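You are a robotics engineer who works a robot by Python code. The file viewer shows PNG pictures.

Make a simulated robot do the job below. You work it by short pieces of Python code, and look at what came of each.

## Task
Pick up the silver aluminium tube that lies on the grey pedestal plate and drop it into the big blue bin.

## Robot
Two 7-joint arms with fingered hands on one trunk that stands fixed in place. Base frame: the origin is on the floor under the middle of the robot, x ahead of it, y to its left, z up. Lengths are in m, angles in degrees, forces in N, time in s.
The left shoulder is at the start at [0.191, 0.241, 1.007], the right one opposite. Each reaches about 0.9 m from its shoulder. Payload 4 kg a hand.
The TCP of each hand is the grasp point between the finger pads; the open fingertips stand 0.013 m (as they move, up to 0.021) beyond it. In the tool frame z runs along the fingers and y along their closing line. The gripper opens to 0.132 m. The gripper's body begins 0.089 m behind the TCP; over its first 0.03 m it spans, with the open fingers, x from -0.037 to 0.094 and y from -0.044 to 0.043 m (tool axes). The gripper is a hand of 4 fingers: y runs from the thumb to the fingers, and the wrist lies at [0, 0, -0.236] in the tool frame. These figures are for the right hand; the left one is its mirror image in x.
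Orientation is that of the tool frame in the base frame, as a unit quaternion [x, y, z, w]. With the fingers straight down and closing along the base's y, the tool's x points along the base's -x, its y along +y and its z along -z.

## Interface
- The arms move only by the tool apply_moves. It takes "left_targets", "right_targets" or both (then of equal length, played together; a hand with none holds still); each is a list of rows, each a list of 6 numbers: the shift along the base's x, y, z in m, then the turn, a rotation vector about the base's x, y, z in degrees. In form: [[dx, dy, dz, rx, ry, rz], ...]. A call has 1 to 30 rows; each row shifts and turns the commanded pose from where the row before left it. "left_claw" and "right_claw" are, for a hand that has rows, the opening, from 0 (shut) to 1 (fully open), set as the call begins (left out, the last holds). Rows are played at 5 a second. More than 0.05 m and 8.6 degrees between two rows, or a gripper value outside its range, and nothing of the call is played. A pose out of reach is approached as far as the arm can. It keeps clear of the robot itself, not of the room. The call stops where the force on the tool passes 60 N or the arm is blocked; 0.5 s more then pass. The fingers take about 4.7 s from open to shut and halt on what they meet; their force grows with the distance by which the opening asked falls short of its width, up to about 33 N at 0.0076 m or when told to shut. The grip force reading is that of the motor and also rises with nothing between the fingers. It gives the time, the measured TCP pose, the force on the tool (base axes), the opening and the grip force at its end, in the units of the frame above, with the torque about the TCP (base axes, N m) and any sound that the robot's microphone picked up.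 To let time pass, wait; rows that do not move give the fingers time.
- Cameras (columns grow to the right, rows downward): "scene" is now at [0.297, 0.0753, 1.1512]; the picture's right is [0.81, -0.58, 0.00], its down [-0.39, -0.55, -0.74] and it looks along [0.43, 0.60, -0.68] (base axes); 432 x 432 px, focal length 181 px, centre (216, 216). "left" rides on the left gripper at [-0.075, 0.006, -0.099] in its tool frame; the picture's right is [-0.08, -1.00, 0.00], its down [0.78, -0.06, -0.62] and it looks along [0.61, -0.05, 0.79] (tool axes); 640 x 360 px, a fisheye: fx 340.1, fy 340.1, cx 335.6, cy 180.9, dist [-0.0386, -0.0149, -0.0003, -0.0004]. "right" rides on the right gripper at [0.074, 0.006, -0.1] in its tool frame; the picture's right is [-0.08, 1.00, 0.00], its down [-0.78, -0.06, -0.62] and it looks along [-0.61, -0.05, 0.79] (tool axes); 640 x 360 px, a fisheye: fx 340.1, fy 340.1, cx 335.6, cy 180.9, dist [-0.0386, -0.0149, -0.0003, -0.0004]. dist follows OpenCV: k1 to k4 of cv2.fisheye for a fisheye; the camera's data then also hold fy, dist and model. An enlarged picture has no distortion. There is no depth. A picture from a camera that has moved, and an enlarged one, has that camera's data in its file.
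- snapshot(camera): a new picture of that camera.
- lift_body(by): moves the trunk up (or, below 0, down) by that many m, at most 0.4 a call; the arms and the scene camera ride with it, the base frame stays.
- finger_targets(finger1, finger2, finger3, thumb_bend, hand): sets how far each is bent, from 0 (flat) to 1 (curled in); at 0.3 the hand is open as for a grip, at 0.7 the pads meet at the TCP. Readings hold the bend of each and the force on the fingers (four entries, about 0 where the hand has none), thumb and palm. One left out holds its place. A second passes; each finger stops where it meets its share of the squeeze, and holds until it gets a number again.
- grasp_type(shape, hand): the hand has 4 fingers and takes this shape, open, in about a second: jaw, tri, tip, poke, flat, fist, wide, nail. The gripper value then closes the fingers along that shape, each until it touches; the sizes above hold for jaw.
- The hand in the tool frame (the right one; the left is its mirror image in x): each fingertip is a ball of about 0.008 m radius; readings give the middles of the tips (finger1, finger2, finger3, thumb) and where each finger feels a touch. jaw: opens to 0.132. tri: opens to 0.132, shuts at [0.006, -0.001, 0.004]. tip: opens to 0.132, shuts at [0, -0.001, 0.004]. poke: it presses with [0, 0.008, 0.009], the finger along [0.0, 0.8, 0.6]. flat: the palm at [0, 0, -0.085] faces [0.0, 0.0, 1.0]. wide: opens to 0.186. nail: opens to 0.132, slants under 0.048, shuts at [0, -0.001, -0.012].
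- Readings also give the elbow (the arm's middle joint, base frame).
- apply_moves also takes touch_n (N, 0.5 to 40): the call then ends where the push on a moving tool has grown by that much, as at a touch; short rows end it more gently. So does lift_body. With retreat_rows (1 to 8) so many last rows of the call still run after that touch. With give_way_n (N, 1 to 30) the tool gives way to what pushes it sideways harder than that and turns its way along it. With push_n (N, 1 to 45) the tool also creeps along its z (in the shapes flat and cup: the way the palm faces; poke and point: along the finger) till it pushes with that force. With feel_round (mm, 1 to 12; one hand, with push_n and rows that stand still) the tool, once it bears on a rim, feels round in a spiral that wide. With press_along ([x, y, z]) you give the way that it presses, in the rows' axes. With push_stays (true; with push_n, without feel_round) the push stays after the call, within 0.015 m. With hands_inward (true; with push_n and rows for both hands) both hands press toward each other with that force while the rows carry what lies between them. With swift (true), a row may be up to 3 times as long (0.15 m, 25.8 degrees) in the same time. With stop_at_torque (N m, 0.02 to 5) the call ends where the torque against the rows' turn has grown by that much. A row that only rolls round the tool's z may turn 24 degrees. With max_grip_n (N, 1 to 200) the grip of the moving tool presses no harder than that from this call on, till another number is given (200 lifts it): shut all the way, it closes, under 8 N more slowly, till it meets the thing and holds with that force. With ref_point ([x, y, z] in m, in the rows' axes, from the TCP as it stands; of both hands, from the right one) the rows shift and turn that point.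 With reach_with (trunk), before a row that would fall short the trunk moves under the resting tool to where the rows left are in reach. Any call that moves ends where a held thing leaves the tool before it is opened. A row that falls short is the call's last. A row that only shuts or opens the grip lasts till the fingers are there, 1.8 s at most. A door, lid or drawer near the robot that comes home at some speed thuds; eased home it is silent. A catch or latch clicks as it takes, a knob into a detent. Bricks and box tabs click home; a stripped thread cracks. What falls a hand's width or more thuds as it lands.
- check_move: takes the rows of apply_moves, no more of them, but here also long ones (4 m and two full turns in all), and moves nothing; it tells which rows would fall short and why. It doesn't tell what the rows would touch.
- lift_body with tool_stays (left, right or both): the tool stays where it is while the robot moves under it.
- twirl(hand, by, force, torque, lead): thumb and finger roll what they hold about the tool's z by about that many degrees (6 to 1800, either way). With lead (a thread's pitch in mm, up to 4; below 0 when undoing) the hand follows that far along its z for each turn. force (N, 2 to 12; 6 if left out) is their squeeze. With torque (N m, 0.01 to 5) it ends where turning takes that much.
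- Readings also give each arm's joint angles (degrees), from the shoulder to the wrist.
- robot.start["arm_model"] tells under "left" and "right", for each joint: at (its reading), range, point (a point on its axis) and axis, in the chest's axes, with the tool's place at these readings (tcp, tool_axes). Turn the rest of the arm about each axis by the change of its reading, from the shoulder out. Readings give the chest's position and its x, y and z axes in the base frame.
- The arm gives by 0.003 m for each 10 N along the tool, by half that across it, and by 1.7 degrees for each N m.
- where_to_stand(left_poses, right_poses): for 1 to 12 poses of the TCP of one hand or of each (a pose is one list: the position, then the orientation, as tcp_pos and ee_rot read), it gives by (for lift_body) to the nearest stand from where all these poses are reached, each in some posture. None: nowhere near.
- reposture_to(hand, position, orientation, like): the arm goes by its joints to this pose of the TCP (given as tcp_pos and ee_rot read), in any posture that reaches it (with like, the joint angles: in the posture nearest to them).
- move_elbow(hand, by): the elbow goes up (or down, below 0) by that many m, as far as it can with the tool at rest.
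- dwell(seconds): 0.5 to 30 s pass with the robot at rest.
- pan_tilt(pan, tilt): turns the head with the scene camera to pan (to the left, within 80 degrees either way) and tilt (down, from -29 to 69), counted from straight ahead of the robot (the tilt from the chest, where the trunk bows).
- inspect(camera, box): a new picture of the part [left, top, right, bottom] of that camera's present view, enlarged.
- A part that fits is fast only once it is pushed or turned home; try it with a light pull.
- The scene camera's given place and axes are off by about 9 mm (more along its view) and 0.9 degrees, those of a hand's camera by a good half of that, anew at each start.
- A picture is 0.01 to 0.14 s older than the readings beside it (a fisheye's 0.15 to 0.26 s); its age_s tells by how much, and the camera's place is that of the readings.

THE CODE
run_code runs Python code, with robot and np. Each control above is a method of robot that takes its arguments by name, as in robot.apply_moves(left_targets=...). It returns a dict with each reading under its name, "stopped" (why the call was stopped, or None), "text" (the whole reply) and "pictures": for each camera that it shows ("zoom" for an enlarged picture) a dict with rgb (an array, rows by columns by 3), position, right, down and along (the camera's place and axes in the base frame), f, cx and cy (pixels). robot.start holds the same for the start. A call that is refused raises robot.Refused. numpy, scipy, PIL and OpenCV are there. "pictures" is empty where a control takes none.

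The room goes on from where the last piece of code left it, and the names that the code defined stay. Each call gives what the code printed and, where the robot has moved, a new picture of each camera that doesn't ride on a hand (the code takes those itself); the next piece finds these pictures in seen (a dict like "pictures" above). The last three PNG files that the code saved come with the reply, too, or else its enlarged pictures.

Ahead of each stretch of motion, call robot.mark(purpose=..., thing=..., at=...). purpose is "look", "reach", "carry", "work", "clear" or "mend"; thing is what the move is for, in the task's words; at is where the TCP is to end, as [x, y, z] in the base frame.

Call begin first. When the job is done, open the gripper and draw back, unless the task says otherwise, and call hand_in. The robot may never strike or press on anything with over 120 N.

Request:
begin()

```text
The code runs in /workdir/runs/start0.
clock: 0.0
left_tcp_pos: [0.4215, 0.4819, 1.152]
left_ee_rot: [0.0, 1.0, 0.001, 0.001]
left_ft_force: [-0.2, -0.8, 0.0]
left_wrist_torque: [-0.01, -0.04, 0.02]
left_opening: 0.1318
left_grip_force: 0.0
left_shape: jaw
left_bend: [0.3, 0.3, 0.3, 0.3]
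left_finger forces: [0.0, 0.0, 0.1, 0.0, 0.0, 0.0]
left_fingertips: [[-0.0224, 0.0742, 0.0056], [-0.0004, 0.0732, 0.0054], [0.0236, 0.075, 0.0048], [-0.0005, -0.0757, 0.0035]]
left_joint angles: [169.6, -13.1, -106.9, 91.1, 41.3, -110.2, -4.3]
left_elbow: [0.4207, 0.1877, 1.2575]
right_tcp_pos: [0.4601, 0.014, 1.1633]
right_ee_rot: [0.0, 1.0, -0.001, 0.0]
right_ft_force: [0.2, -0.5, 0.0]
right_wrist_torque: [-0.01, 0.01, 0.02]
right_opening: 0.132
right_grip_force: 0.1
right_shape: jaw
right_bend: [0.3, 0.3, 0.3, 0.3]
right_finger forces: [0.0, 0.0, 0.1, 0.0, 0.0, 0.0]
right_fingertips: [[0.0229, 0.0739, 0.0053], [-0.0003, 0.0744, 0.0059], [-0.0235, 0.074, 0.0052], [-0.0008, -0.0744, 0.0037]]
right_joint angles: [169.6, 9.5, 103.9, 81.4, -44.6, -112.6, -2.7]
right_elbow: [0.4245, -0.271, 1.2593]
trunk travel left (down, up): [-0.03, 0.321]
chest position: [0.1749, 0.0013, 1.0171]
chest axes: [[0.831, 0.0, -0.5562], [0.0, 1.0, 0.0], [0.5562, 0.0, 0.831]]
head pan, tilt: [54.5, 42.6]
at 0 s; pictures: scene
```

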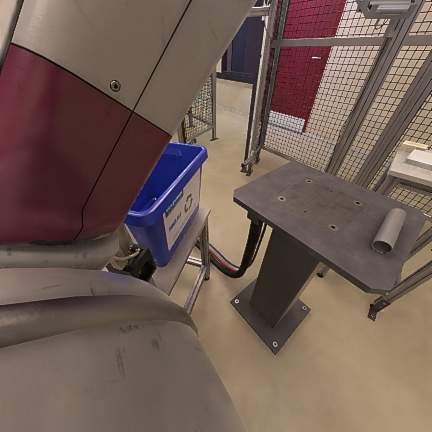

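```python
from PIL import Image
print(robot.start.keys())
print(robot.start['arm_model'])
P=robot.start['pictures']['scene']
print({k:v for k,v in P.items() if k!='rgb'})
def save(p,n): Image.fromarray(np.asarray(p['rgb']).astype(np.uint8)).save(n)
L=robot.snapshot(camera='left')['pictures']['left']
R=robot.snapshot(camera='right')['pictures']['right']
save(L,'l.png');save(R,'r.png')
Image.fromarray(P['rgb']).resize((1296,1296),Image.LANCZOS).save('s.png')
for p in (L,R): print({k:v for k,v in p.items() if k!='rgb'})
```

```text
dict_keys(['stopped', 'text', 'clock', 'left_tcp_pos', 'left_ee_rot', 'left_ft_force', 'left_wrist_torque', 'left_opening', 'left_grip_force', 'left_shape', 'left_bend', 'left_finger forces', 'left_fingertips', 'left_joint angles', 'left_elbow', 'right_tcp_pos', 'right_ee_rot', 'right_ft_force', 'right_wrist_torque', 'right_opening', 'right_grip_force', 'right_shape', 'right_bend', 'right_finger forces', 'right_fingertips', 'right_joint angles', 'right_elbow', 'trunk travel left (down, up)', 'chest position', 'chest axes', 'head pan, tilt', 'pictures', 'arm_model'])
{'left': {'at': [169.6, -13.15, -106.9, 91.14, 41.31, -110.16, -4.29], 'range': [[-66.0, 170.0], [-23.0, 147.0], [-147.0, 147.0], [2.0, 144.0], [-164.0, 164.0], [-115.0, 115.0], [-172.0, 172.0]], 'point': [[0.02, 0.1702, 0.0], [0.02, 0.2412, 0.0], [0.0381, 0.2178, 0.0986], [0.0729, 0.1915, 0.3368], [0.0527, 0.28, 0.3912], [-0.0012, 0.4817, 0.4445], [0.0294, 0.4817, 0.3988]], 'axis': [[0.0, -1.0, 0.0], [-0.9836, 0.0, 0.1806], [-0.1759, 0.2275, -0.9578], [-0.953, -0.2831, 0.1077], [0.2501, -0.9361, -0.2474], [0.8287, 0.0748, 0.5547], [-0.5562, 0.0, 0.831]], 'slides': [False, False, False, False, False, False, False], 'tcp': [0.1303, 0.4817, 0.2481], 'tool_axes': [[-0.831, 0.0, -0.5562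], [0.0, 1.0, 0.0], [0.5562, 0.0, -0.831]]}, 'right': {'at': [169.6, 9.49, 103.89, 81.39, -44.63, -112.63, -2.67], 'range': [[-66.0, 170.0], [-23.0, 147.0], [-147.0, 147.0], [2.0, 144.0], [-164.0, 164.0], [-115.0, 115.0], [-172.0, 172.0]], 'point': [[0.02, -0.1702, 0.0], [0.02, -0.2412, 0.0], [0.0383, -0.2582, 0.0999], [0.0748, -0.2687, 0.339], [0.0631, -0.1845, 0.4022], [0.0247, 0.0141, 0.4762], [0.0553, 0.0141, 0.4305]], 'axis': [[0.0, -1.0, 0.0], [0.9836, 0.0, -0.1806], [0.1781, -0.1649, 0.9701], [-0.9619, -0.2368, 0.1364], [-0.1783, 0.922, 0.3438], [0.8301, -0.0467, 0.5556], [0.5563, 0.0001, -0.831]], 'slides': [False, False, False, False, False, False, False], 'tcp': [0.1561, 0.0141, 0.2798], 'tool_axes': [[-0.831, 0.0, -0.5563], [-0.0001, 1.0, 0.0001], [0.5563, 0.0001, -0.831]]}}
{'position': array([0.297 , 0.0753, 1.1512]), 'right': array([ 0.8142, -0.5806,  0.    ]), 'down': array([-0.3932, -0.5514, -0.7358]), 'along': array([ 0.4272,  0.5991, -0.6772]), 'f': 180.9, 'cx': 216.0, 'cy': 216.0, 'age_s': 0.04}
{'position': array([0.4958, 0.4882, 1.2507]), 'right': array([ 7.70e-02, -9.97e-01,  2.00e-04]), 'down': array([-0.7841, -0.0604,  0.6177]), 'along': array([-0.6159, -0.0477, -0.7864]), 'f': 340.1, 'cx': 335.6, 'cy': 180.9, 'fy': 340.1, 'dist': array([-0.0386, -0.0149, -0.0003, -0.0004]), 'model': 'fisheye', 'age_s': 0.209}
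{'position': array([0.3848, 0.0182, 1.2643]), 'right': array([7.75e-02, 9.97e-01, 3.00e-04]), 'down': array([ 0.7846, -0.0612,  0.6169]), 'along': array([ 0.6151, -0.0476, -0.787 ]), 'f': 340.1, 'cx': 335.6, 'cy': 180.9, 'fy': 340.1, 'dist': array([-0.0386, -0.0149, -0.0003, -0.0004]), 'model': 'fisheye', 'age_s': 0.225}
at 0 s; pictures: l.png, r.png, s.png
```

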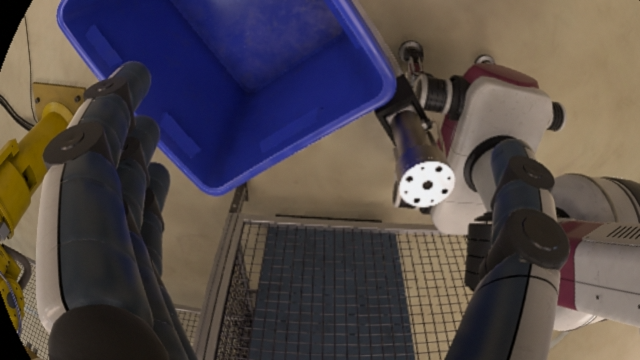

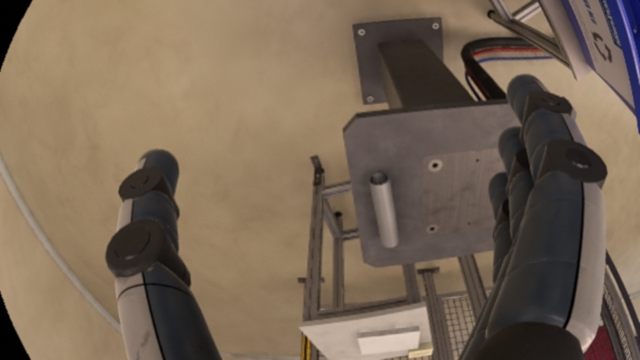

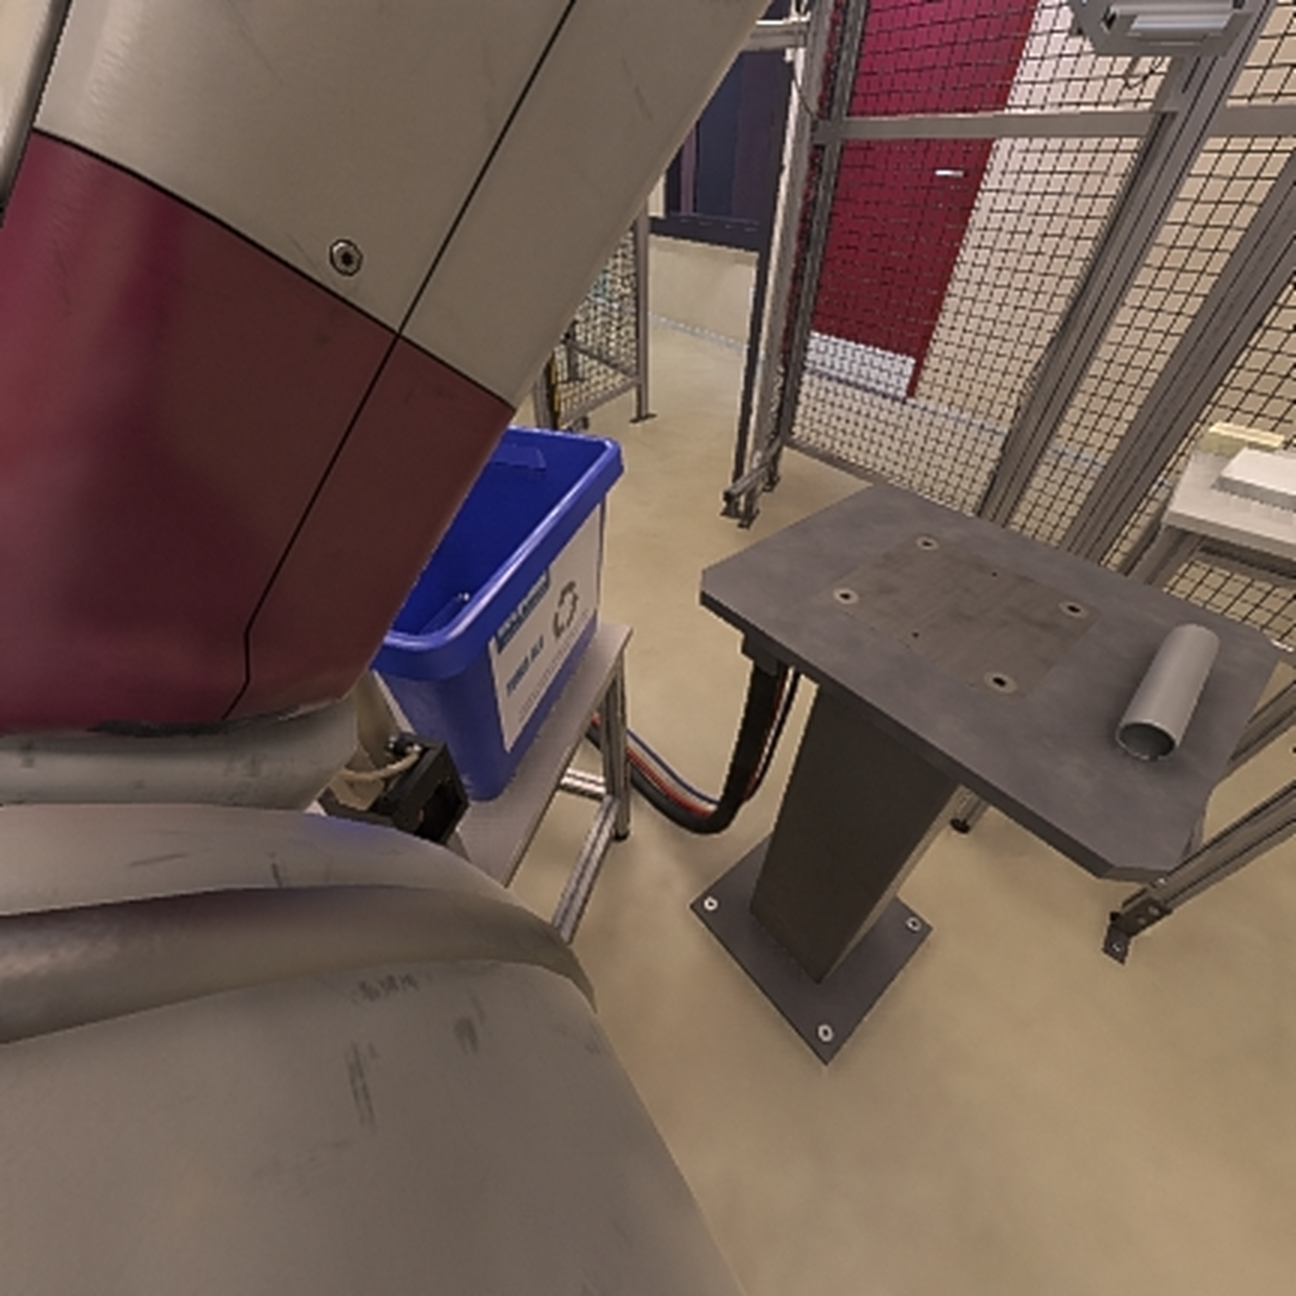

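```python
Z1=robot.inspect(camera='scene',box=[342,185,432,275])['pictures']['zoom']
Z2=robot.inspect(camera='right',box=[335,140,455,260])['pictures']['zoom']
Z3=robot.inspect(camera='scene',box=[220,110,432,322])['pictures']['zoom']
for p,n in ((Z1,'z1.png'),(Z2,'z2.png'),(Z3,'z3.png')):
    save(p,n); print(p['rgb'].shape,{k:v for k,v in p.items() if k!='rgb'})
```

```text
(432, 432, 3) {'position': array([0.297 , 0.0753, 1.1512]), 'right': array([ 0.8142, -0.5806,  0.    ]), 'down': array([-0.3932, -0.5514, -0.7358]), 'along': array([ 0.4272,  0.5991, -0.6772]), 'f': 868.5, 'cx': -604.8, 'cy': 148.8, 'age_s': 0.04}
(640, 640, 3) {'position': array([0.3848, 0.0182, 1.2643]), 'right': array([7.75e-02, 9.97e-01, 3.00e-04]), 'down': array([ 0.7846, -0.0612,  0.6169]), 'along': array([ 0.6151, -0.0476, -0.787 ]), 'f': 1691.3, 'cx': 2.8, 'cy': 216.3, 'age_s': 0.225}
(432, 432, 3) {'position': array([0.297 , 0.0753, 1.1512]), 'right': array([ 0.8142, -0.5806,  0.    ]), 'down': array([-0.3932, -0.5514, -0.7358]), 'along': array([ 0.4272,  0.5991, -0.6772]), 'f': 368.7, 'cx': -8.2, 'cy': 216.0, 'age_s': 0.04}
at 0 s; pictures: z1.png, z2.png, z3.png
```

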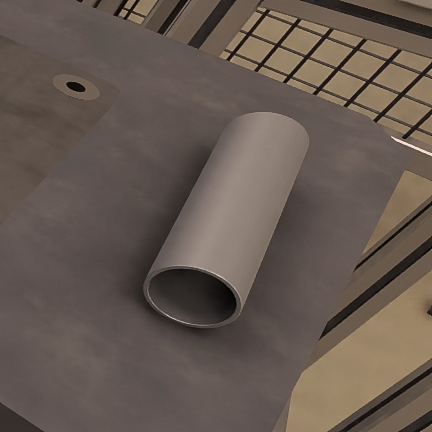

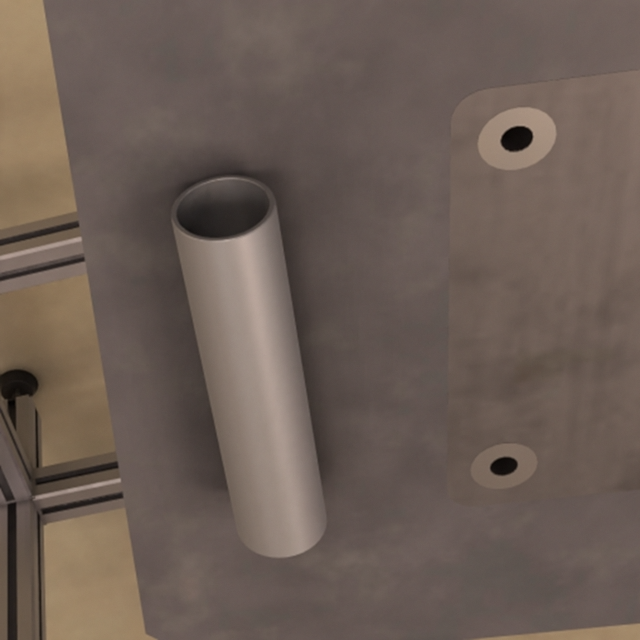

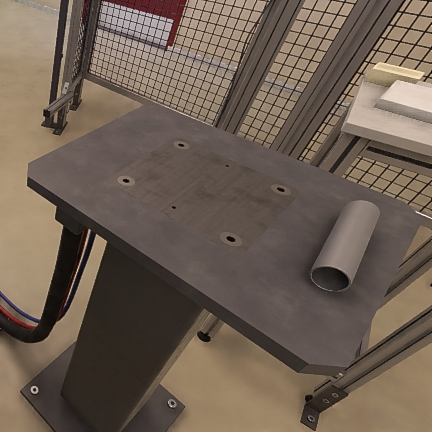

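```python
import cv2
def ray(p,u,v):
    if p.get('model')=='fisheye':
        K=np.array([[p['f'],0,p['cx']],[0,p['fy'],p['cy']],[0,0,1.]])
        x,y=cv2.fisheye.undistortPoints(np.array([[[u,v]]],float),K,np.array(p['dist']))[0,0]
    else: x,y=(u-p['cx'])/p['f'],(v-p['cy'])/p['f']
    d=x*p['right']+y*p['down']+p['along']
    return np.array(p['position']),d/np.linalg.norm(d)
def tri(*rs):
    A=np.zeros((3,3));b=np.zeros(3)
    for o,d in rs:
        M=np.eye(3)-np.outer(d,d);A+=M;b+=M@o
    X=np.linalg.solve(A,b)
    return X.round(4),[round(float(np.linalg.norm(np.cross(X-o,d))),4) for o,d in rs]
def onz(r,z):
    o,d=r; return (o+d*(z-o[2])/d[2]).round(4)
def proj(p,X):
    d=np.array(X)-p['position']; c=np.array([d@p['right'],d@p['down'],d@p['along']])
    if p.get('model')=='fisheye':
        r=np.hypot(c[0],c[1]);th=np.arctan2(r,c[2]);k=p['dist']
        td=th*(1+k[0]*th**2+k[1]*th**4+k[2]*th**6+k[3]*th**8)
        return np.array([p['cx']+p['f']*td*c[0]/r,p['cy']+p['f']*td*c[1]/r])
    return np.array([p['cx']+p['f']*c[0]/c[2],p['cy']+p['f']*c[1]/c[2]])
print('near end',tri(ray(Z1,193,297),ray(Z2,224,208)))
print('hole far',tri(ray(Z1,76,87),ray(Z2,504,466)))
print('hole near',tri(ray(Z3,231,239),ray(Z2,517,138)))
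print('floor bolt',tri(ray(P,825/3,1031/3),ray(R,362,32)),tri(ray(P,710/3,904/3),ray(R,435,26)),tri(ray(P,913/3,924/3),ray(R,370,99)))
Z4=robot.inspect(camera='scene',box=[90,120,240,270])['pictures']['zoom']
save(Z4,'z4.png')
Image.fromarray(L['rgb']).resize((1280,720),Image.LANCZOS).save('l.png')
Image.fromarray(R['rgb']).resize((1280,720),Image.LANCZOS).save('r.png')
```

```text
near end (array([0.7108, 0.0632, 0.8507]), [0.0016, 0.0016])
hole far (array([0.8522, 0.1673, 0.8334]), [0.0012, 0.0012])
hole near (array([0.7016, 0.1555, 0.8362]), [0.0016, 0.0016])
floor bolt (array([0.6466, 0.0894, 0.1399]), [0.0036, 0.0036]) (array([0.6288, 0.3425, 0.1331]), [0.0038, 0.0038]) (array([0.9085, 0.1072, 0.1203]), [0.0027, 0.0027])
at 0 s; pictures: z4.png, l.png, r.png
```

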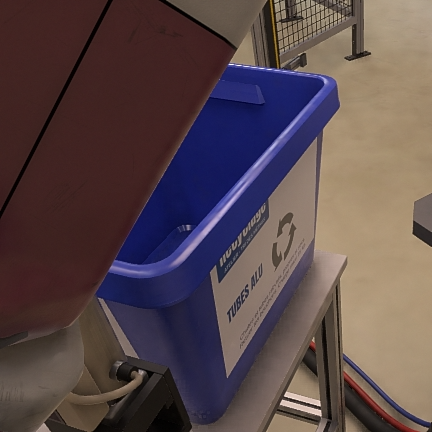

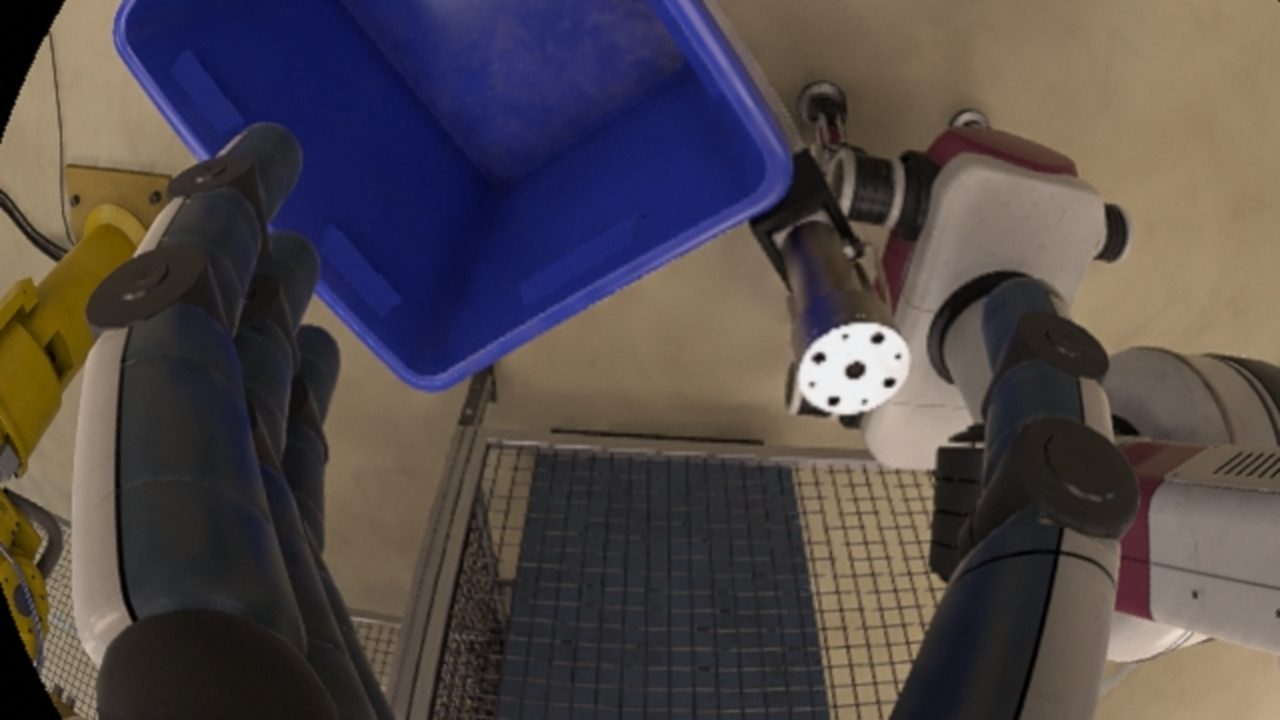

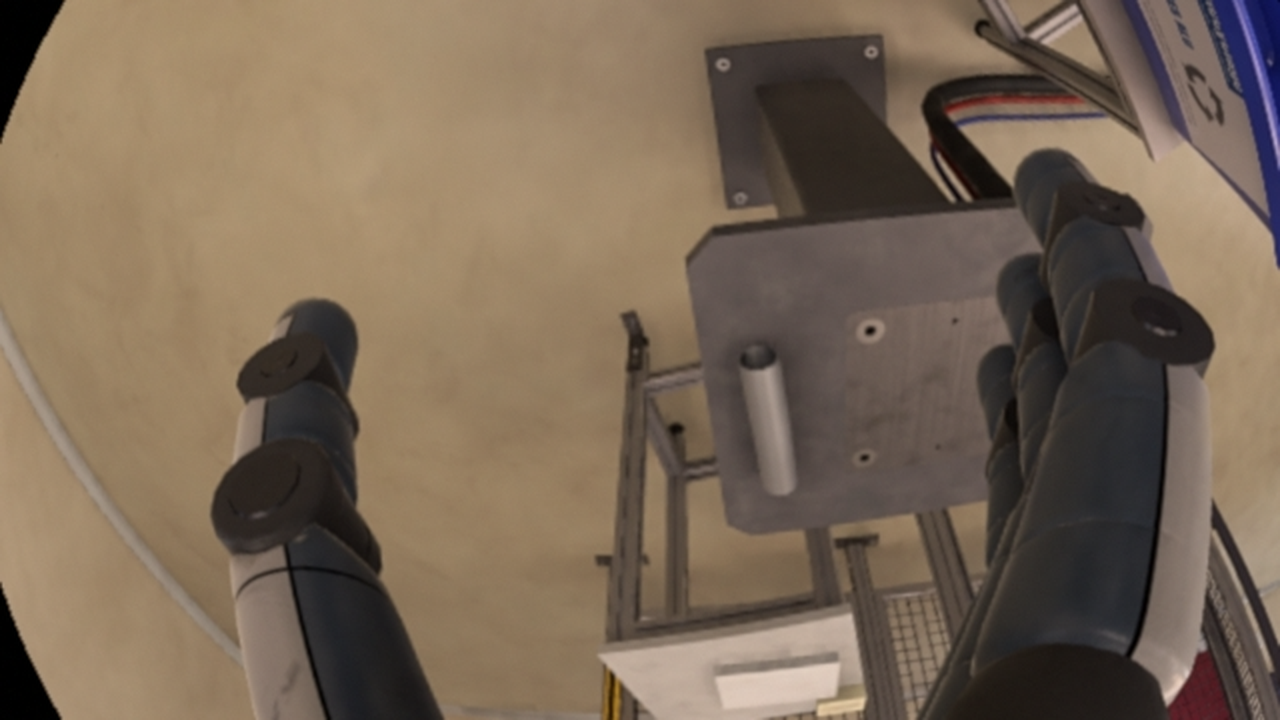

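```python
print('near corner',tri(ray(Z4,148,270),ray(L,388,90)))
for z in (0.75,0.8,0.85,0.9):
    print(z,[onz(ray(L,u/2,v/2),z) for u,v in ((778,180),(428,382),(122,35))],onz(ray(Z4,148,270),z),onz(ray(Z4,331,80),z))
Z5=robot.inspect(camera='left',box=[330,20,530,220])['pictures']['zoom'];save(Z5,'z5.png')
Z6=robot.inspect(camera='right',box=[470,0,640,170])['pictures']['zoom'];save(Z6,'z6.png')
Z7=robot.inspect(camera='scene',box=[300,0,432,132])['pictures']['zoom'];save(Z7,'z7.png')
```

```text
near corner (array([0.3407, 0.4158, 0.8792]), [0.0052, 0.0052])
0.75 [array([0.294 , 0.3871, 0.75  ]), array([0.059 , 0.7004, 0.75  ]), array([0.4551, 1.0051, 0.75  ])] [0.3549 0.583  0.75  ] [0.8245 0.9209 0.75  ]
0.8 [array([0.3142, 0.3972, 0.8   ]), array([0.1026, 0.6792, 0.8   ]), array([0.4592, 0.9535, 0.8   ])] [0.3476 0.5198 0.8   ] [0.7588 0.8156 0.8   ]
0.85 [array([0.3343, 0.4073, 0.85  ]), array([0.1462, 0.658 , 0.85  ]), array([0.4632, 0.9019, 0.85  ])] [0.3404 0.4565 0.85  ] [0.6931 0.7102 0.85  ]
0.9 [array([0.3545, 0.4174, 0.9   ]), array([0.1898, 0.6368, 0.9   ]), array([0.4673, 0.8503, 0.9   ])] [0.3332 0.3932 0.9   ] [0.6273 0.6048 0.9   ]
at 0 s; pictures: z5.png, z6.png, z7.png
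```

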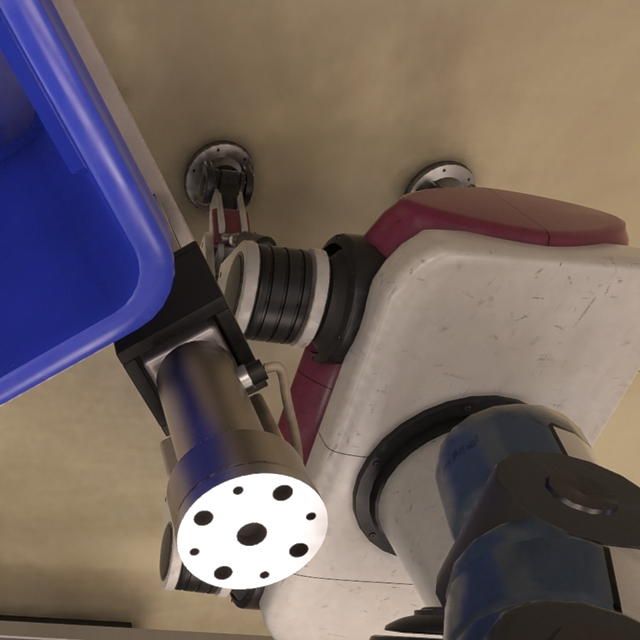

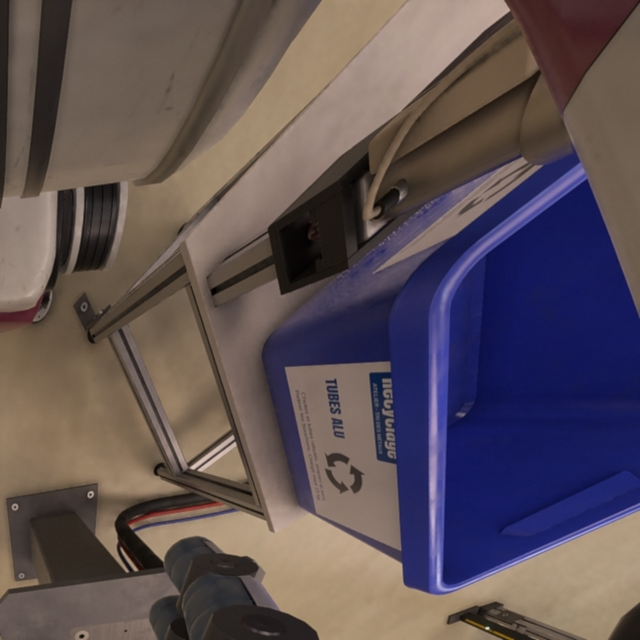

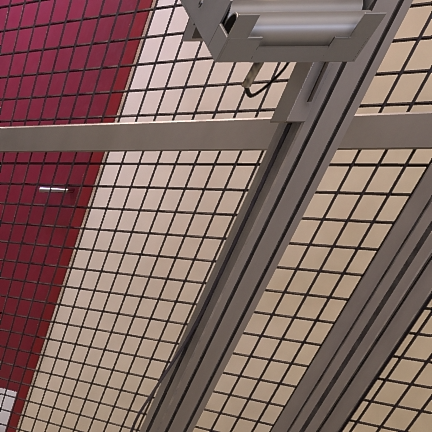

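```python
print('flange',[onz(ray(L,427,184),z) for z in (0.95,1.0,1.05)])
print('nut',tri(ray(Z5,252,376),ray(Z6,392,196),ray(Z4,125,372)))
robot.mark(purpose='look',thing='silver aluminium tube',at=list(robot.start['left_tcp_pos']))
r=robot.pan_tilt(pan=15,tilt=25)
print(r['text'])
P2=robot.snapshot(camera='scene')['pictures']['scene']
print({k:v for k,v in P2.items() if k!='rgb'})
Image.fromarray(P2['rgb']).resize((1296,1296),Image.LANCZOS).save('s.png')
```

```text
flange [array([0.2639, 0.3635, 0.95  ]), array([0.3025, 0.3842, 1.    ]), array([0.341, 0.405, 1.05 ])]
nut (array([0.2861, 0.3473, 0.8561]), [0.006, 0.0107, 0.0063])
clock: 1.1
left_tcp_pos: [0.4215, 0.4818, 1.152]
left_ee_rot: [0.0, 1.0, 0.001, 0.001]
left_ft_force: [-0.1, -0.1, -0.9]
left_wrist_torque: [-0.01, 0.0, 0.01]
left_opening: 0.1318
left_grip_force: 0.1
left_shape: jaw
left_bend: [0.3, 0.3, 0.3, 0.3]
left_finger forces: [0.0, 0.1, 0.0, 0.1, 0.0, 0.0]
left_fingertips: [[-0.0224, 0.0742, 0.0056], [-0.0004, 0.0732, 0.0054], [0.0236, 0.075, 0.0048], [-0.0005, -0.0757, 0.0035]]
left_joint angles: [169.6, -13.2, -106.9, 91.1, 41.3, -110.2, -4.3]
left_elbow: [0.4207, 0.1877, 1.2575]
right_tcp_pos: [0.4601, 0.014, 1.1633]
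right_ee_rot: [0.0, 1.0, -0.001, 0.0]
right_ft_force: [-0.2, -0.4, -1.4]
right_wrist_torque: [0.0, 0.0, 0.01]
right_opening: 0.132
right_grip_force: 0.1
right_shape: jaw
right_bend: [0.3, 0.3, 0.3, 0.3]
right_finger forces: [0.0, 0.0, 0.0, 0.0, 0.0, 0.0]
right_fingertips: [[0.0229, 0.0739, 0.0053], [-0.0003, 0.0744, 0.0059], [-0.0235, 0.074, 0.0052], [-0.0008, -0.0744, 0.0037]]
right_joint angles: [169.6, 9.5, 103.9, 81.4, -44.6, -112.6, -2.7]
right_elbow: [0.4245, -0.271, 1.2593]
trunk travel left (down, up): [-0.03, 0.321]
chest position: [0.1749, 0.0013, 1.0171]
chest axes: [[0.831, 0.0, -0.5562], [0.0, 1.0, 0.0], [0.5562, 0.0, 0.831]]
head pan, tilt: [44.3, 38.1]
cut short: leg 1
{'position': array([0.3123, 0.0672, 1.1587]), 'right': array([ 0.6979, -0.7162,  0.    ]), 'down': array([-0.4419, -0.4306, -0.7869]), 'along': array([ 0.5636,  0.5492, -0.6171]), 'f': 180.9, 'cx': 216.0, 'cy': 216.0, 'age_s': 0.029}
at 1 s; pictures: scene, s.png
```

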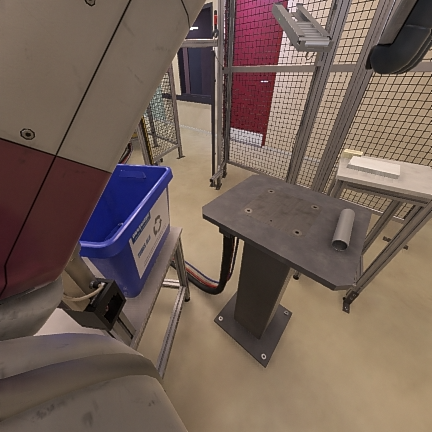

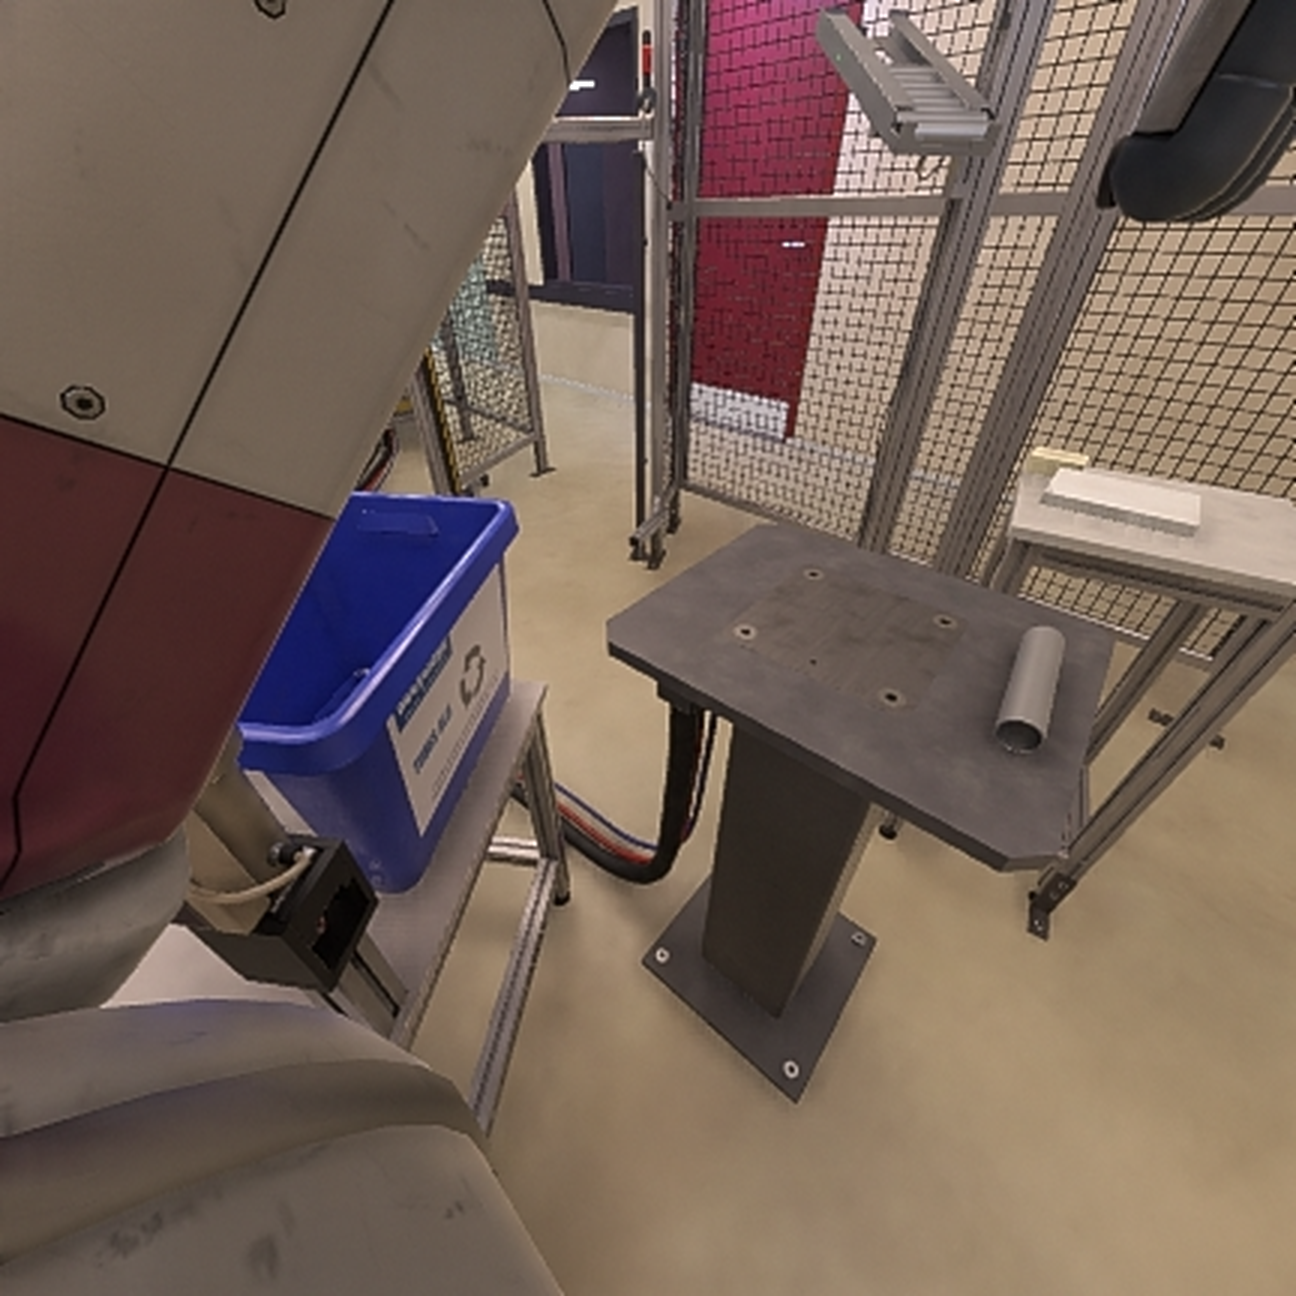

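```python
from scipy.spatial.transform import Rotation as Rot
print(r['stopped'])
print('post base',onz(ray(R,429,270),0))
print('feeder',tri(ray(P,1113/3,52/3),ray(P2,893/3,152/3)))
for z in (0.82,0.835,0.85):
    print(z,onz(ray(Z2,224,208),z),onz(ray(Z2,281,522),z),onz(ray(Z1,193,297),z),onz(ray(Z1,266,143),z))
q=(Rot.from_euler('z',10,degrees=True)*Rot.from_quat([0,1,0,0])).as_quat()
print(robot.where_to_stand(left_poses=[[0.80,0.078,0.83,*q],[0.80,0.078,0.98,*q],[0.42,0.64,0.9,*q]])['text'])
t0=np.array(r['left_tcp_pos'])
a=np.array([0.80,0.078,0.98]);b=np.array([0.80,0.078,0.83]);c=np.array([0.42,0.64,1.0])
print(robot.check_move(left_targets=[[*(a-t0),0,0,10],[*(b-a),0,0,0],[*(a-b),0,0,0],[*(c-a),0,0,28],[0,0,-0.15,0,0,0]])['text'])
```

```text
None
post base [2.1399 0.4802 0.    ]
feeder (array([0.8667, 0.3345, 1.201 ]), [0.0019, 0.0019])
0.82 [0.7343 0.0649 0.82  ] [0.8911 0.0875 0.82  ] [0.7541 0.0636 0.82  ] [0.9109 0.0855 0.82  ]
0.835 [0.7225 0.0634 0.835 ] [0.874  0.0851 0.835 ] [0.7334 0.0641 0.835 ] [0.8831 0.085  0.835 ]
0.85 [0.7107 0.0618 0.85  ] [0.8569 0.0828 0.85  ] [0.7127 0.0647 0.85  ] [0.8553 0.0845 0.85  ]
by: None
left hand would fall short: row 1, 2, 3, 4 (row 1: the arm would meet the robot's body; short by 0.542 m and 9.0 degrees; another posture of the arm reaches the last pose; with reach_with the robot looks for a place from which the rows are in reach)
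left fingertips at the last pose, as now bent (base frame): [[0.392, 0.712, 0.844], [0.374, 0.698, 0.844], [0.356, 0.684, 0.844], [0.466, 0.58, 0.845]]
at 1 s; pictures: scene
```

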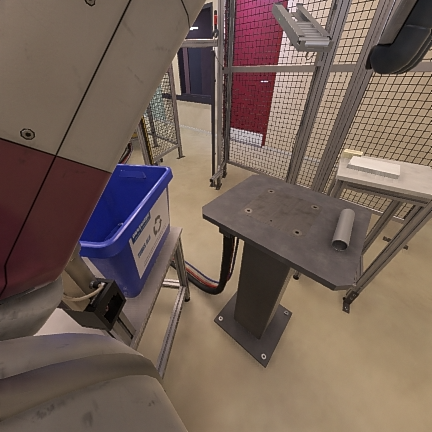

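```python
AM=robot.start['arm_model']
def fk(qd,side='left',st=None):
    st=st or r
    m=AM[side];C=np.array(st['chest axes']).T;c0=np.array(st['chest position'])
    Rm=np.eye(3);t=np.zeros(3);pts=[]
    for i in range(7):
        p=np.array(m['point'][i]);ax=np.array(m['axis'][i]);ax=ax/np.linalg.norm(ax)
        pts.append(c0+C@(Rm@p+t))
        Ri=Rot.from_rotvec(ax*np.radians(qd[i]-m['at'][i])).as_matrix()
        t=t+Rm@(p-Ri@p);Rm=Rm@Ri
    return c0+C@(Rm@np.array(m['tcp'])+t),C@Rm@np.array(m['tool_axes']).T,np.array(pts)
print(fk(r['left_joint angles']))
def ck(rows,**k):
    return robot.check_move(left_targets=[list(map(float,x)) for x in rows],**k)['text'].split('\n')[0]
for d in ([.1,0,0],[.2,0,0],[0,-.1,0],[0,.1,0],[0,0,-.1],[.1,0,-.1],[.2,0,-.1],[.25,0,-.15],[.2,-.1,-.1]):
    print(d,ck([[*d,0,0,0]]))
for pos in ([0.80,0.078,0.83],[0.80,0.078,0.9],[0.78,0.09,0.95],[0.42,0.64,0.9]):
    print(pos,robot.where_to_stand(left_poses=[[*pos,*q]])['text'])
```

```text
(array([0.42139703, 0.48265664, 1.15109717]), array([[-9.99918725e-01,  1.15510375e-03, -3.08861529e-04],
       [ 1.15497133e-03,  9.99999241e-01,  4.28549946e-04],
       [ 3.09356314e-04,  4.28192885e-04, -9.99919300e-01]]), array([[0.19152   , 0.1715    , 1.005976  ],
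       [0.19152   , 0.2425    , 1.005976  ],
       [0.26138816, 0.21901253, 1.07783071],
       [0.42277773, 0.1925026 , 1.25640263],
       [0.43635205, 0.2809243 , 1.31294216],
       [0.42143121, 0.48255539, 1.38744585],
       [0.42142449, 0.48257895, 1.33244944]]))
[0.1, 0, 0] every row is in reach
[0.2, 0, 0] every row is in reach
[0, -0.1, 0] left hand would fall short: row 1 (row 1: the arm would meet the robot's body; short by 0.068 m and 0.0 degrees; the last pose is in reach with the trunk moved by 0.05 m; with reach_with the robot looks for a place from which the rows are in reach)
[0, 0.1, 0] every row is in reach
[0, 0, -0.1] every row is in reach
[0.1, 0, -0.1] every row is in reach
[0.2, 0, -0.1] every row is in reach
[0.25, 0, -0.15] every row is in reach
[0.2, -0.1, -0.1] left hand would fall short: row 1 (row 1: the arm would meet the robot's body; short by 0.158 m and 0.0 degrees; another posture of the arm reaches the last pose; with reach_with the robot looks for a place from which the rows are in reach)
[0.8, 0.078, 0.83] by: None
[0.8, 0.078, 0.9] by: None
[0.78, 0.09, 0.95] by: None
[0.42, 0.64, 0.9] by: 0.0
at 1 s; pictures: scene
```

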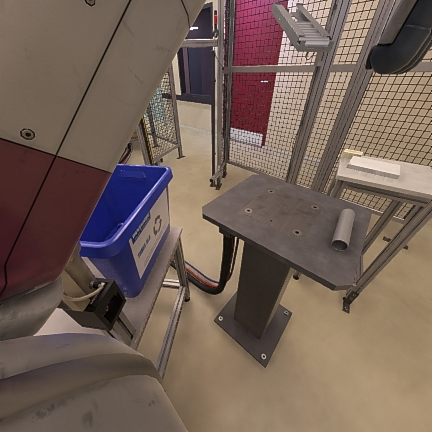

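```python
from scipy.optimize import least_squares
def ori(yaw,pitch=0,roll=0):
    # pitch>0: fingers lean forward (along tube axis); roll>0: fingers lean to +y
    return Rot.from_euler('z',yaw,degrees=True)*Rot.from_euler('y',-pitch,degrees=True)*Rot.from_euler('x',roll,degrees=True)*Rot.from_quat([0,1,0,0])
def ik(pos,Ro,q0,side='left',st=None,w=1e-4):
    rg=np.array(AM[side]['range']);q0=np.clip(q0,rg[:,0]+.01,rg[:,1]-.01)
    def f(qq):
        p,Rm,_=fk(qq,side,st)
        return np.r_[(p-pos),0.3*(Rot.from_matrix(Rm)*Ro.inv()).as_rotvec(),w*np.radians(qq-q0)]
    s=least_squares(f,q0,bounds=(rg[:,0],rg[:,1]),x_scale=50,max_nfev=80)
    return s.x,np.linalg.norm(s.fun[:6])
G=np.array([0.80,0.075,0.83])
for yaw in (8,188):
  for pitch in (0,10,20,30,45):
    Ro=ori(yaw,pitch if yaw==8 else -pitch)
    print(yaw,pitch,'L',robot.where_to_stand(left_poses=[[*G,*Ro.as_quat()]])['text'],'R',robot.where_to_stand(right_poses=[[*G,*Ro.as_quat()]])['text'])
rng=np.random.default_rng(0);rg=np.array(AM['left']['range'])
for pitch in (0,15):
  for i in range(10):
    qq,e=ik(G,ori(8,pitch),rng.uniform(rg[:,0],rg[:,1]) if i else np.array(r['left_joint angles']))
    if e<2e-3 or i==0: print(pitch,qq.round(0),round(e,4),fk(qq)[2][3].round(3))
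```

```text
8 0 L by: None R by: None
8 10 L by: 0.0 R by: None
8 20 L by: 0.0 R by: 0.0
8 30 L by: 0.0 R by: 0.0
8 45 L by: 0.0 R by: 0.0
188 0 L by: None R by: None
188 10 L by: 0.0 R by: None
188 20 L by: 0.0 R by: 0.0
188 30 L by: 0.0 R by: 0.0
188 45 L by: 0.0 R by: 0.0
0 [151. -23. -17.  44.  27. -75. 103.] 0.0 [0.49  0.117 1.124]
0 [131.   6.  87.  44. -84. -93. 137.] 0.0 [0.534 0.248 1.045]
0 [143.   1.  52.  44. -49. -80. 131.] 0.0 [0.522 0.226 1.101]
0 [123.   5. 107.  44.  78. 101. -44.] 0.0 [0.536 0.244 1.012]
0 [ 151.  -23.  -17.   44. -153.   75.  -77.] 0.0 [0.49  0.117 1.124]
15 [164. -23.  -3.  69.  14. -46. 108.] 0.0 [0.452 0.11  1.188]
15 [162.  -8.  20.  69. 156.  48. -50.] 0.0 [0.476 0.185 1.192]
15 [140.  14.  70.  69.  98.  74. -28.] 0.0 [0.521 0.295 1.094]
15 [155.   4.  42.  69. 126.  57. -35.] 0.0 [0.499 0.247 1.162]
15 [129.  15.  90.  69. -99. -86. 152.] 0.0 [0.529 0.304 1.038]
15 [149.   9.  54.  69. 112.  64. -31.] 0.0 [0.509 0.273 1.135]
15 [118.  13. 110.  69.  65.  98. -31.] 0.0 [0.531 0.295 0.982]
at 1 s; pictures: scene
```

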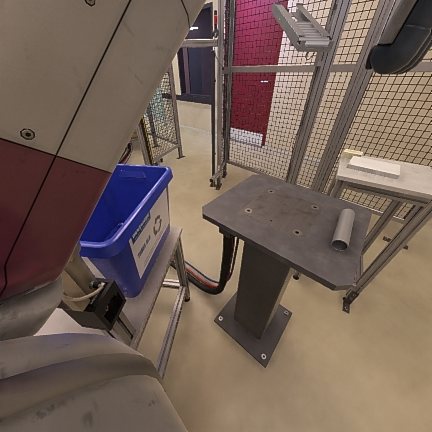

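```python
Z8=robot.inspect(camera='scene',box=[260,0,350,90])['pictures']['zoom'];save(Z8,'z8.png')
Z9=robot.inspect(camera='right',box=[370,240,490,360])['pictures']['zoom'];save(Z9,'z9.png')
R0=Rot.from_quat(r['left_ee_rot'])
def rows_wp(wps,p0,Ro0):
    out=[]
    for p,Ro in wps:
        out.append([*(np.array(p)-p0),*np.degrees((Ro*Ro0.inv()).as_rotvec())]);p0=np.array(p);Ro0=Ro
    return out
pre=([0.77,0.075,0.95],ori(8,15))
for mids in ([([0.66,0.48,1.05],ori(0,0))],[([0.68,0.48,1.05],ori(0,0)),([0.74,0.3,1.0],ori(4,5))],
             [([0.62,0.55,1.1],ori(0,0)),([0.74,0.4,1.0],ori(4,0))],[([0.72,0.48,1.0],ori(0,0)),([0.78,0.25,0.98],ori(4,0))],
             [([0.75,0.48,1.08],ori(0,15))]):
    print(ck(rows_wp(mids+[pre,(G,ori(8,15))],t0,R0)))
```

```text
left hand would fall short: row 2, 3 (row 2: the arm would meet the robot's body; short by 0.357 m and 14.0 degrees; another posture of the arm reaches the last pose; with reach_with the robot looks for a place from which the rows are in reach)
left hand would fall short: row 2, 3, 4 (row 2: the arm would meet the robot's body; short by 0.094 m and 3.0 degrees; another posture of the arm reaches the last pose; with reach_with the robot looks for a place from which the rows are in reach)
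left hand would fall short: row 3, 4 (row 3: the arm would meet the robot's body; short by 0.293 m and 13.0 degrees; another posture of the arm reaches the last pose; with reach_with the robot looks for a place from which the rows are in reach)
left hand would fall short: row 2, 3, 4 (row 2: the arm would meet the robot's body; short by 0.089 m and 2.0 degrees; another posture of the arm reaches the last pose; with reach_with the robot looks for a place from which the rows are in reach)
left hand would fall short: row 2, 3 (row 2: the arm would meet the robot's body; short by 0.327 m and 6.0 degrees; another posture of the arm reaches the last pose; with reach_with the robot looks for a place from which the rows are in reach)
at 1 s; pictures: scene, z8.png, z9.png
```

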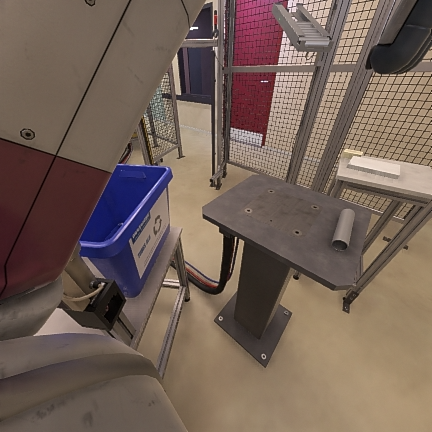

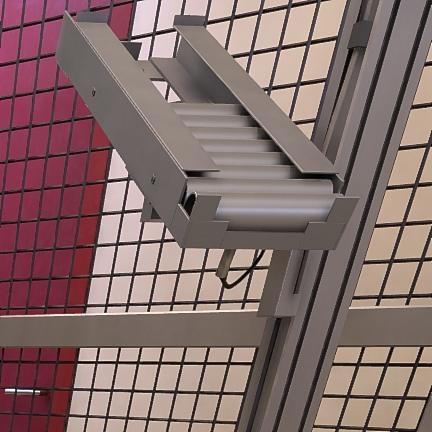

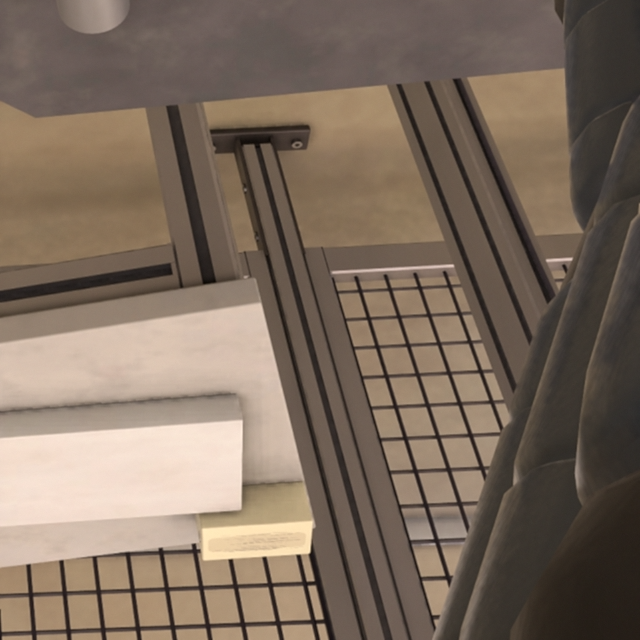

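```python
def xy_int(r1,r2):
    A=np.array([r1[1][:2],-r2[1][:2]]).T;s=np.linalg.solve(A,(r2[0]-r1[0])[:2]);return (r1[0]+s[0]*r1[1]).round(3),(r2[0]+s[1]*r2[1]).round(3)
print('feeder post',xy_int(ray(Z9,470,190),ray(P2,900/3,450/3)))
q0=np.array(r['left_joint angles'])
PRE=np.array([0.775,0.073,0.94]);RP=ori(8,14)
print(robot.where_to_stand(left_poses=[[*PRE,*RP.as_quat()]])['text'])
for pit in (4,6,8,10): print(pit,robot.where_to_stand(left_poses=[[0.81,0.075,0.83,*ori(8,pit).as_quat()]])['text'])
for seed in ([162,-10,10,55,-5,-55,115],[160,-2,25,60,-25,-55,125],[155,4,45,60,-45,-60,135]):
    q1,e=ik(PRE,RP,np.array(seed,float));print(q1.round(1),e)
    for s in np.linspace(0,1,7):
        p,Rm,pts=fk(q0+s*(q1-q0));u=(PRE-t0)/np.linalg.norm(PRE-t0)
        print('  ',p.round(3),'dev',np.linalg.norm(np.cross(p-t0,u)).round(3),'z',Rm[:,2].round(2),'elbow',pts[3].round(2),'wrist',pts[5].round(2))
```

```text
feeder post (array([1.582, 0.52 , 0.478]), array([1.582, 0.52 , 0.759]))
by: 0.0
4 by: 0.0
6 by: 0.0
8 by: 0.0
10 by: 0.0
[170.   -1.3  31.9  68.7 -31.6 -62.4 133.4] 1.7490232818258988e-07
   [0.421 0.483 1.151] dev 0.001 z [-0.  0. -1.] elbow [0.42 0.19 1.26] wrist [0.42 0.48 1.39]
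   [0.461 0.492 1.075] dev 0.074 z [-0.29 -0.05 -0.95] elbow [0.43 0.21 1.25] wrist [0.53 0.5  1.3 ]
   [0.513 0.48  1.006] dev 0.133 z [-0.48  0.04 -0.88] elbow [0.44 0.21 1.24] wrist [0.63 0.47 1.21]
   [0.582 0.439 0.944] dev 0.171 z [-0.49  0.2  -0.85] elbow [0.45 0.22 1.24] wrist [0.7  0.39 1.14]
   [0.66  0.356 0.9  ] dev 0.174 z [-0.33  0.31 -0.89] elbow [0.45 0.22 1.23] wrist [0.74 0.28 1.11]
   [0.731 0.228 0.891] dev 0.12 z [-0.05  0.26 -0.96] elbow [0.45 0.22 1.23] wrist [0.74 0.17 1.12]
   [0.775 0.073 0.94 ] dev 0.0 z [ 0.24  0.03 -0.97] elbow [0.45 0.22 1.24] wrist [0.72 0.07 1.17]
[168.8   0.4  35.1  68.7 -35.6 -63.6 135.5] 2.295724101052596e-06
   [0.421 0.483 1.151] dev 0.001 z [-0.  0. -1.] elbow [0.42 0.19 1.26] wrist [0.42 0.48 1.39]
   [0.459 0.491 1.072] dev 0.076 z [-0.31 -0.06 -0.95] elbow [0.43 0.21 1.25] wrist [0.53 0.51 1.3 ]
   [0.51  0.48  1.001] dev 0.136 z [-0.5   0.03 -0.86] elbow [0.44 0.22 1.24] wrist [0.63 0.47 1.2 ]
   [0.578 0.439 0.937] dev 0.176 z [-0.52  0.2  -0.83] elbow [0.45 0.22 1.23] wrist [0.7  0.39 1.13]
   [0.656 0.355 0.892] dev 0.178 z [-0.35  0.32 -0.88] elbow [0.45 0.22 1.23] wrist [0.74 0.28 1.1 ]
   [0.729 0.227 0.886] dev 0.123 z [-0.07  0.27 -0.96] elbow [0.45 0.23 1.23] wrist [0.74 0.16 1.11]
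   [0.775 0.073 0.94 ] dev 0.0 z [ 0.24  0.03 -0.97] elbow [0.45 0.23 1.23] wrist [0.72 0.07 1.17]
[164.2   5.8  46.4  68.7 -48.8 -68.8 141.7] 2.8888944998778457e-07
   [0.421 0.483 1.151] dev 0.001 z [-0.  0. -1.] elbow [0.42 0.19 1.26] wrist [0.42 0.48 1.39]
   [0.455 0.489 1.062] dev 0.083 z [-0.37 -0.09 -0.93] elbow [0.44 0.21 1.24] wrist [0.54 0.51 1.28]
   [0.499 0.476 0.984] dev 0.147 z [-0.6   0.01 -0.8 ] elbow [0.45 0.23 1.23] wrist [0.64 0.47 1.17]
   [0.564 0.434 0.915] dev 0.19 z [-0.62  0.21 -0.75] elbow [0.46 0.24 1.22] wrist [0.71 0.38 1.09]
   [0.643 0.349 0.867] dev 0.193 z [-0.43  0.36 -0.83] elbow [0.47 0.24 1.21] wrist [0.75 0.27 1.06]
   [0.72  0.22  0.867] dev 0.134 z [-0.11  0.3  -0.95] elbow [0.47 0.25 1.21] wrist [0.75 0.15 1.09]
   [0.775 0.073 0.94 ] dev 0.0 z [ 0.24  0.03 -0.97] elbow [0.47 0.26 1.21] wrist [0.72 0.07 1.17]
at 1 s; pictures: scene
```

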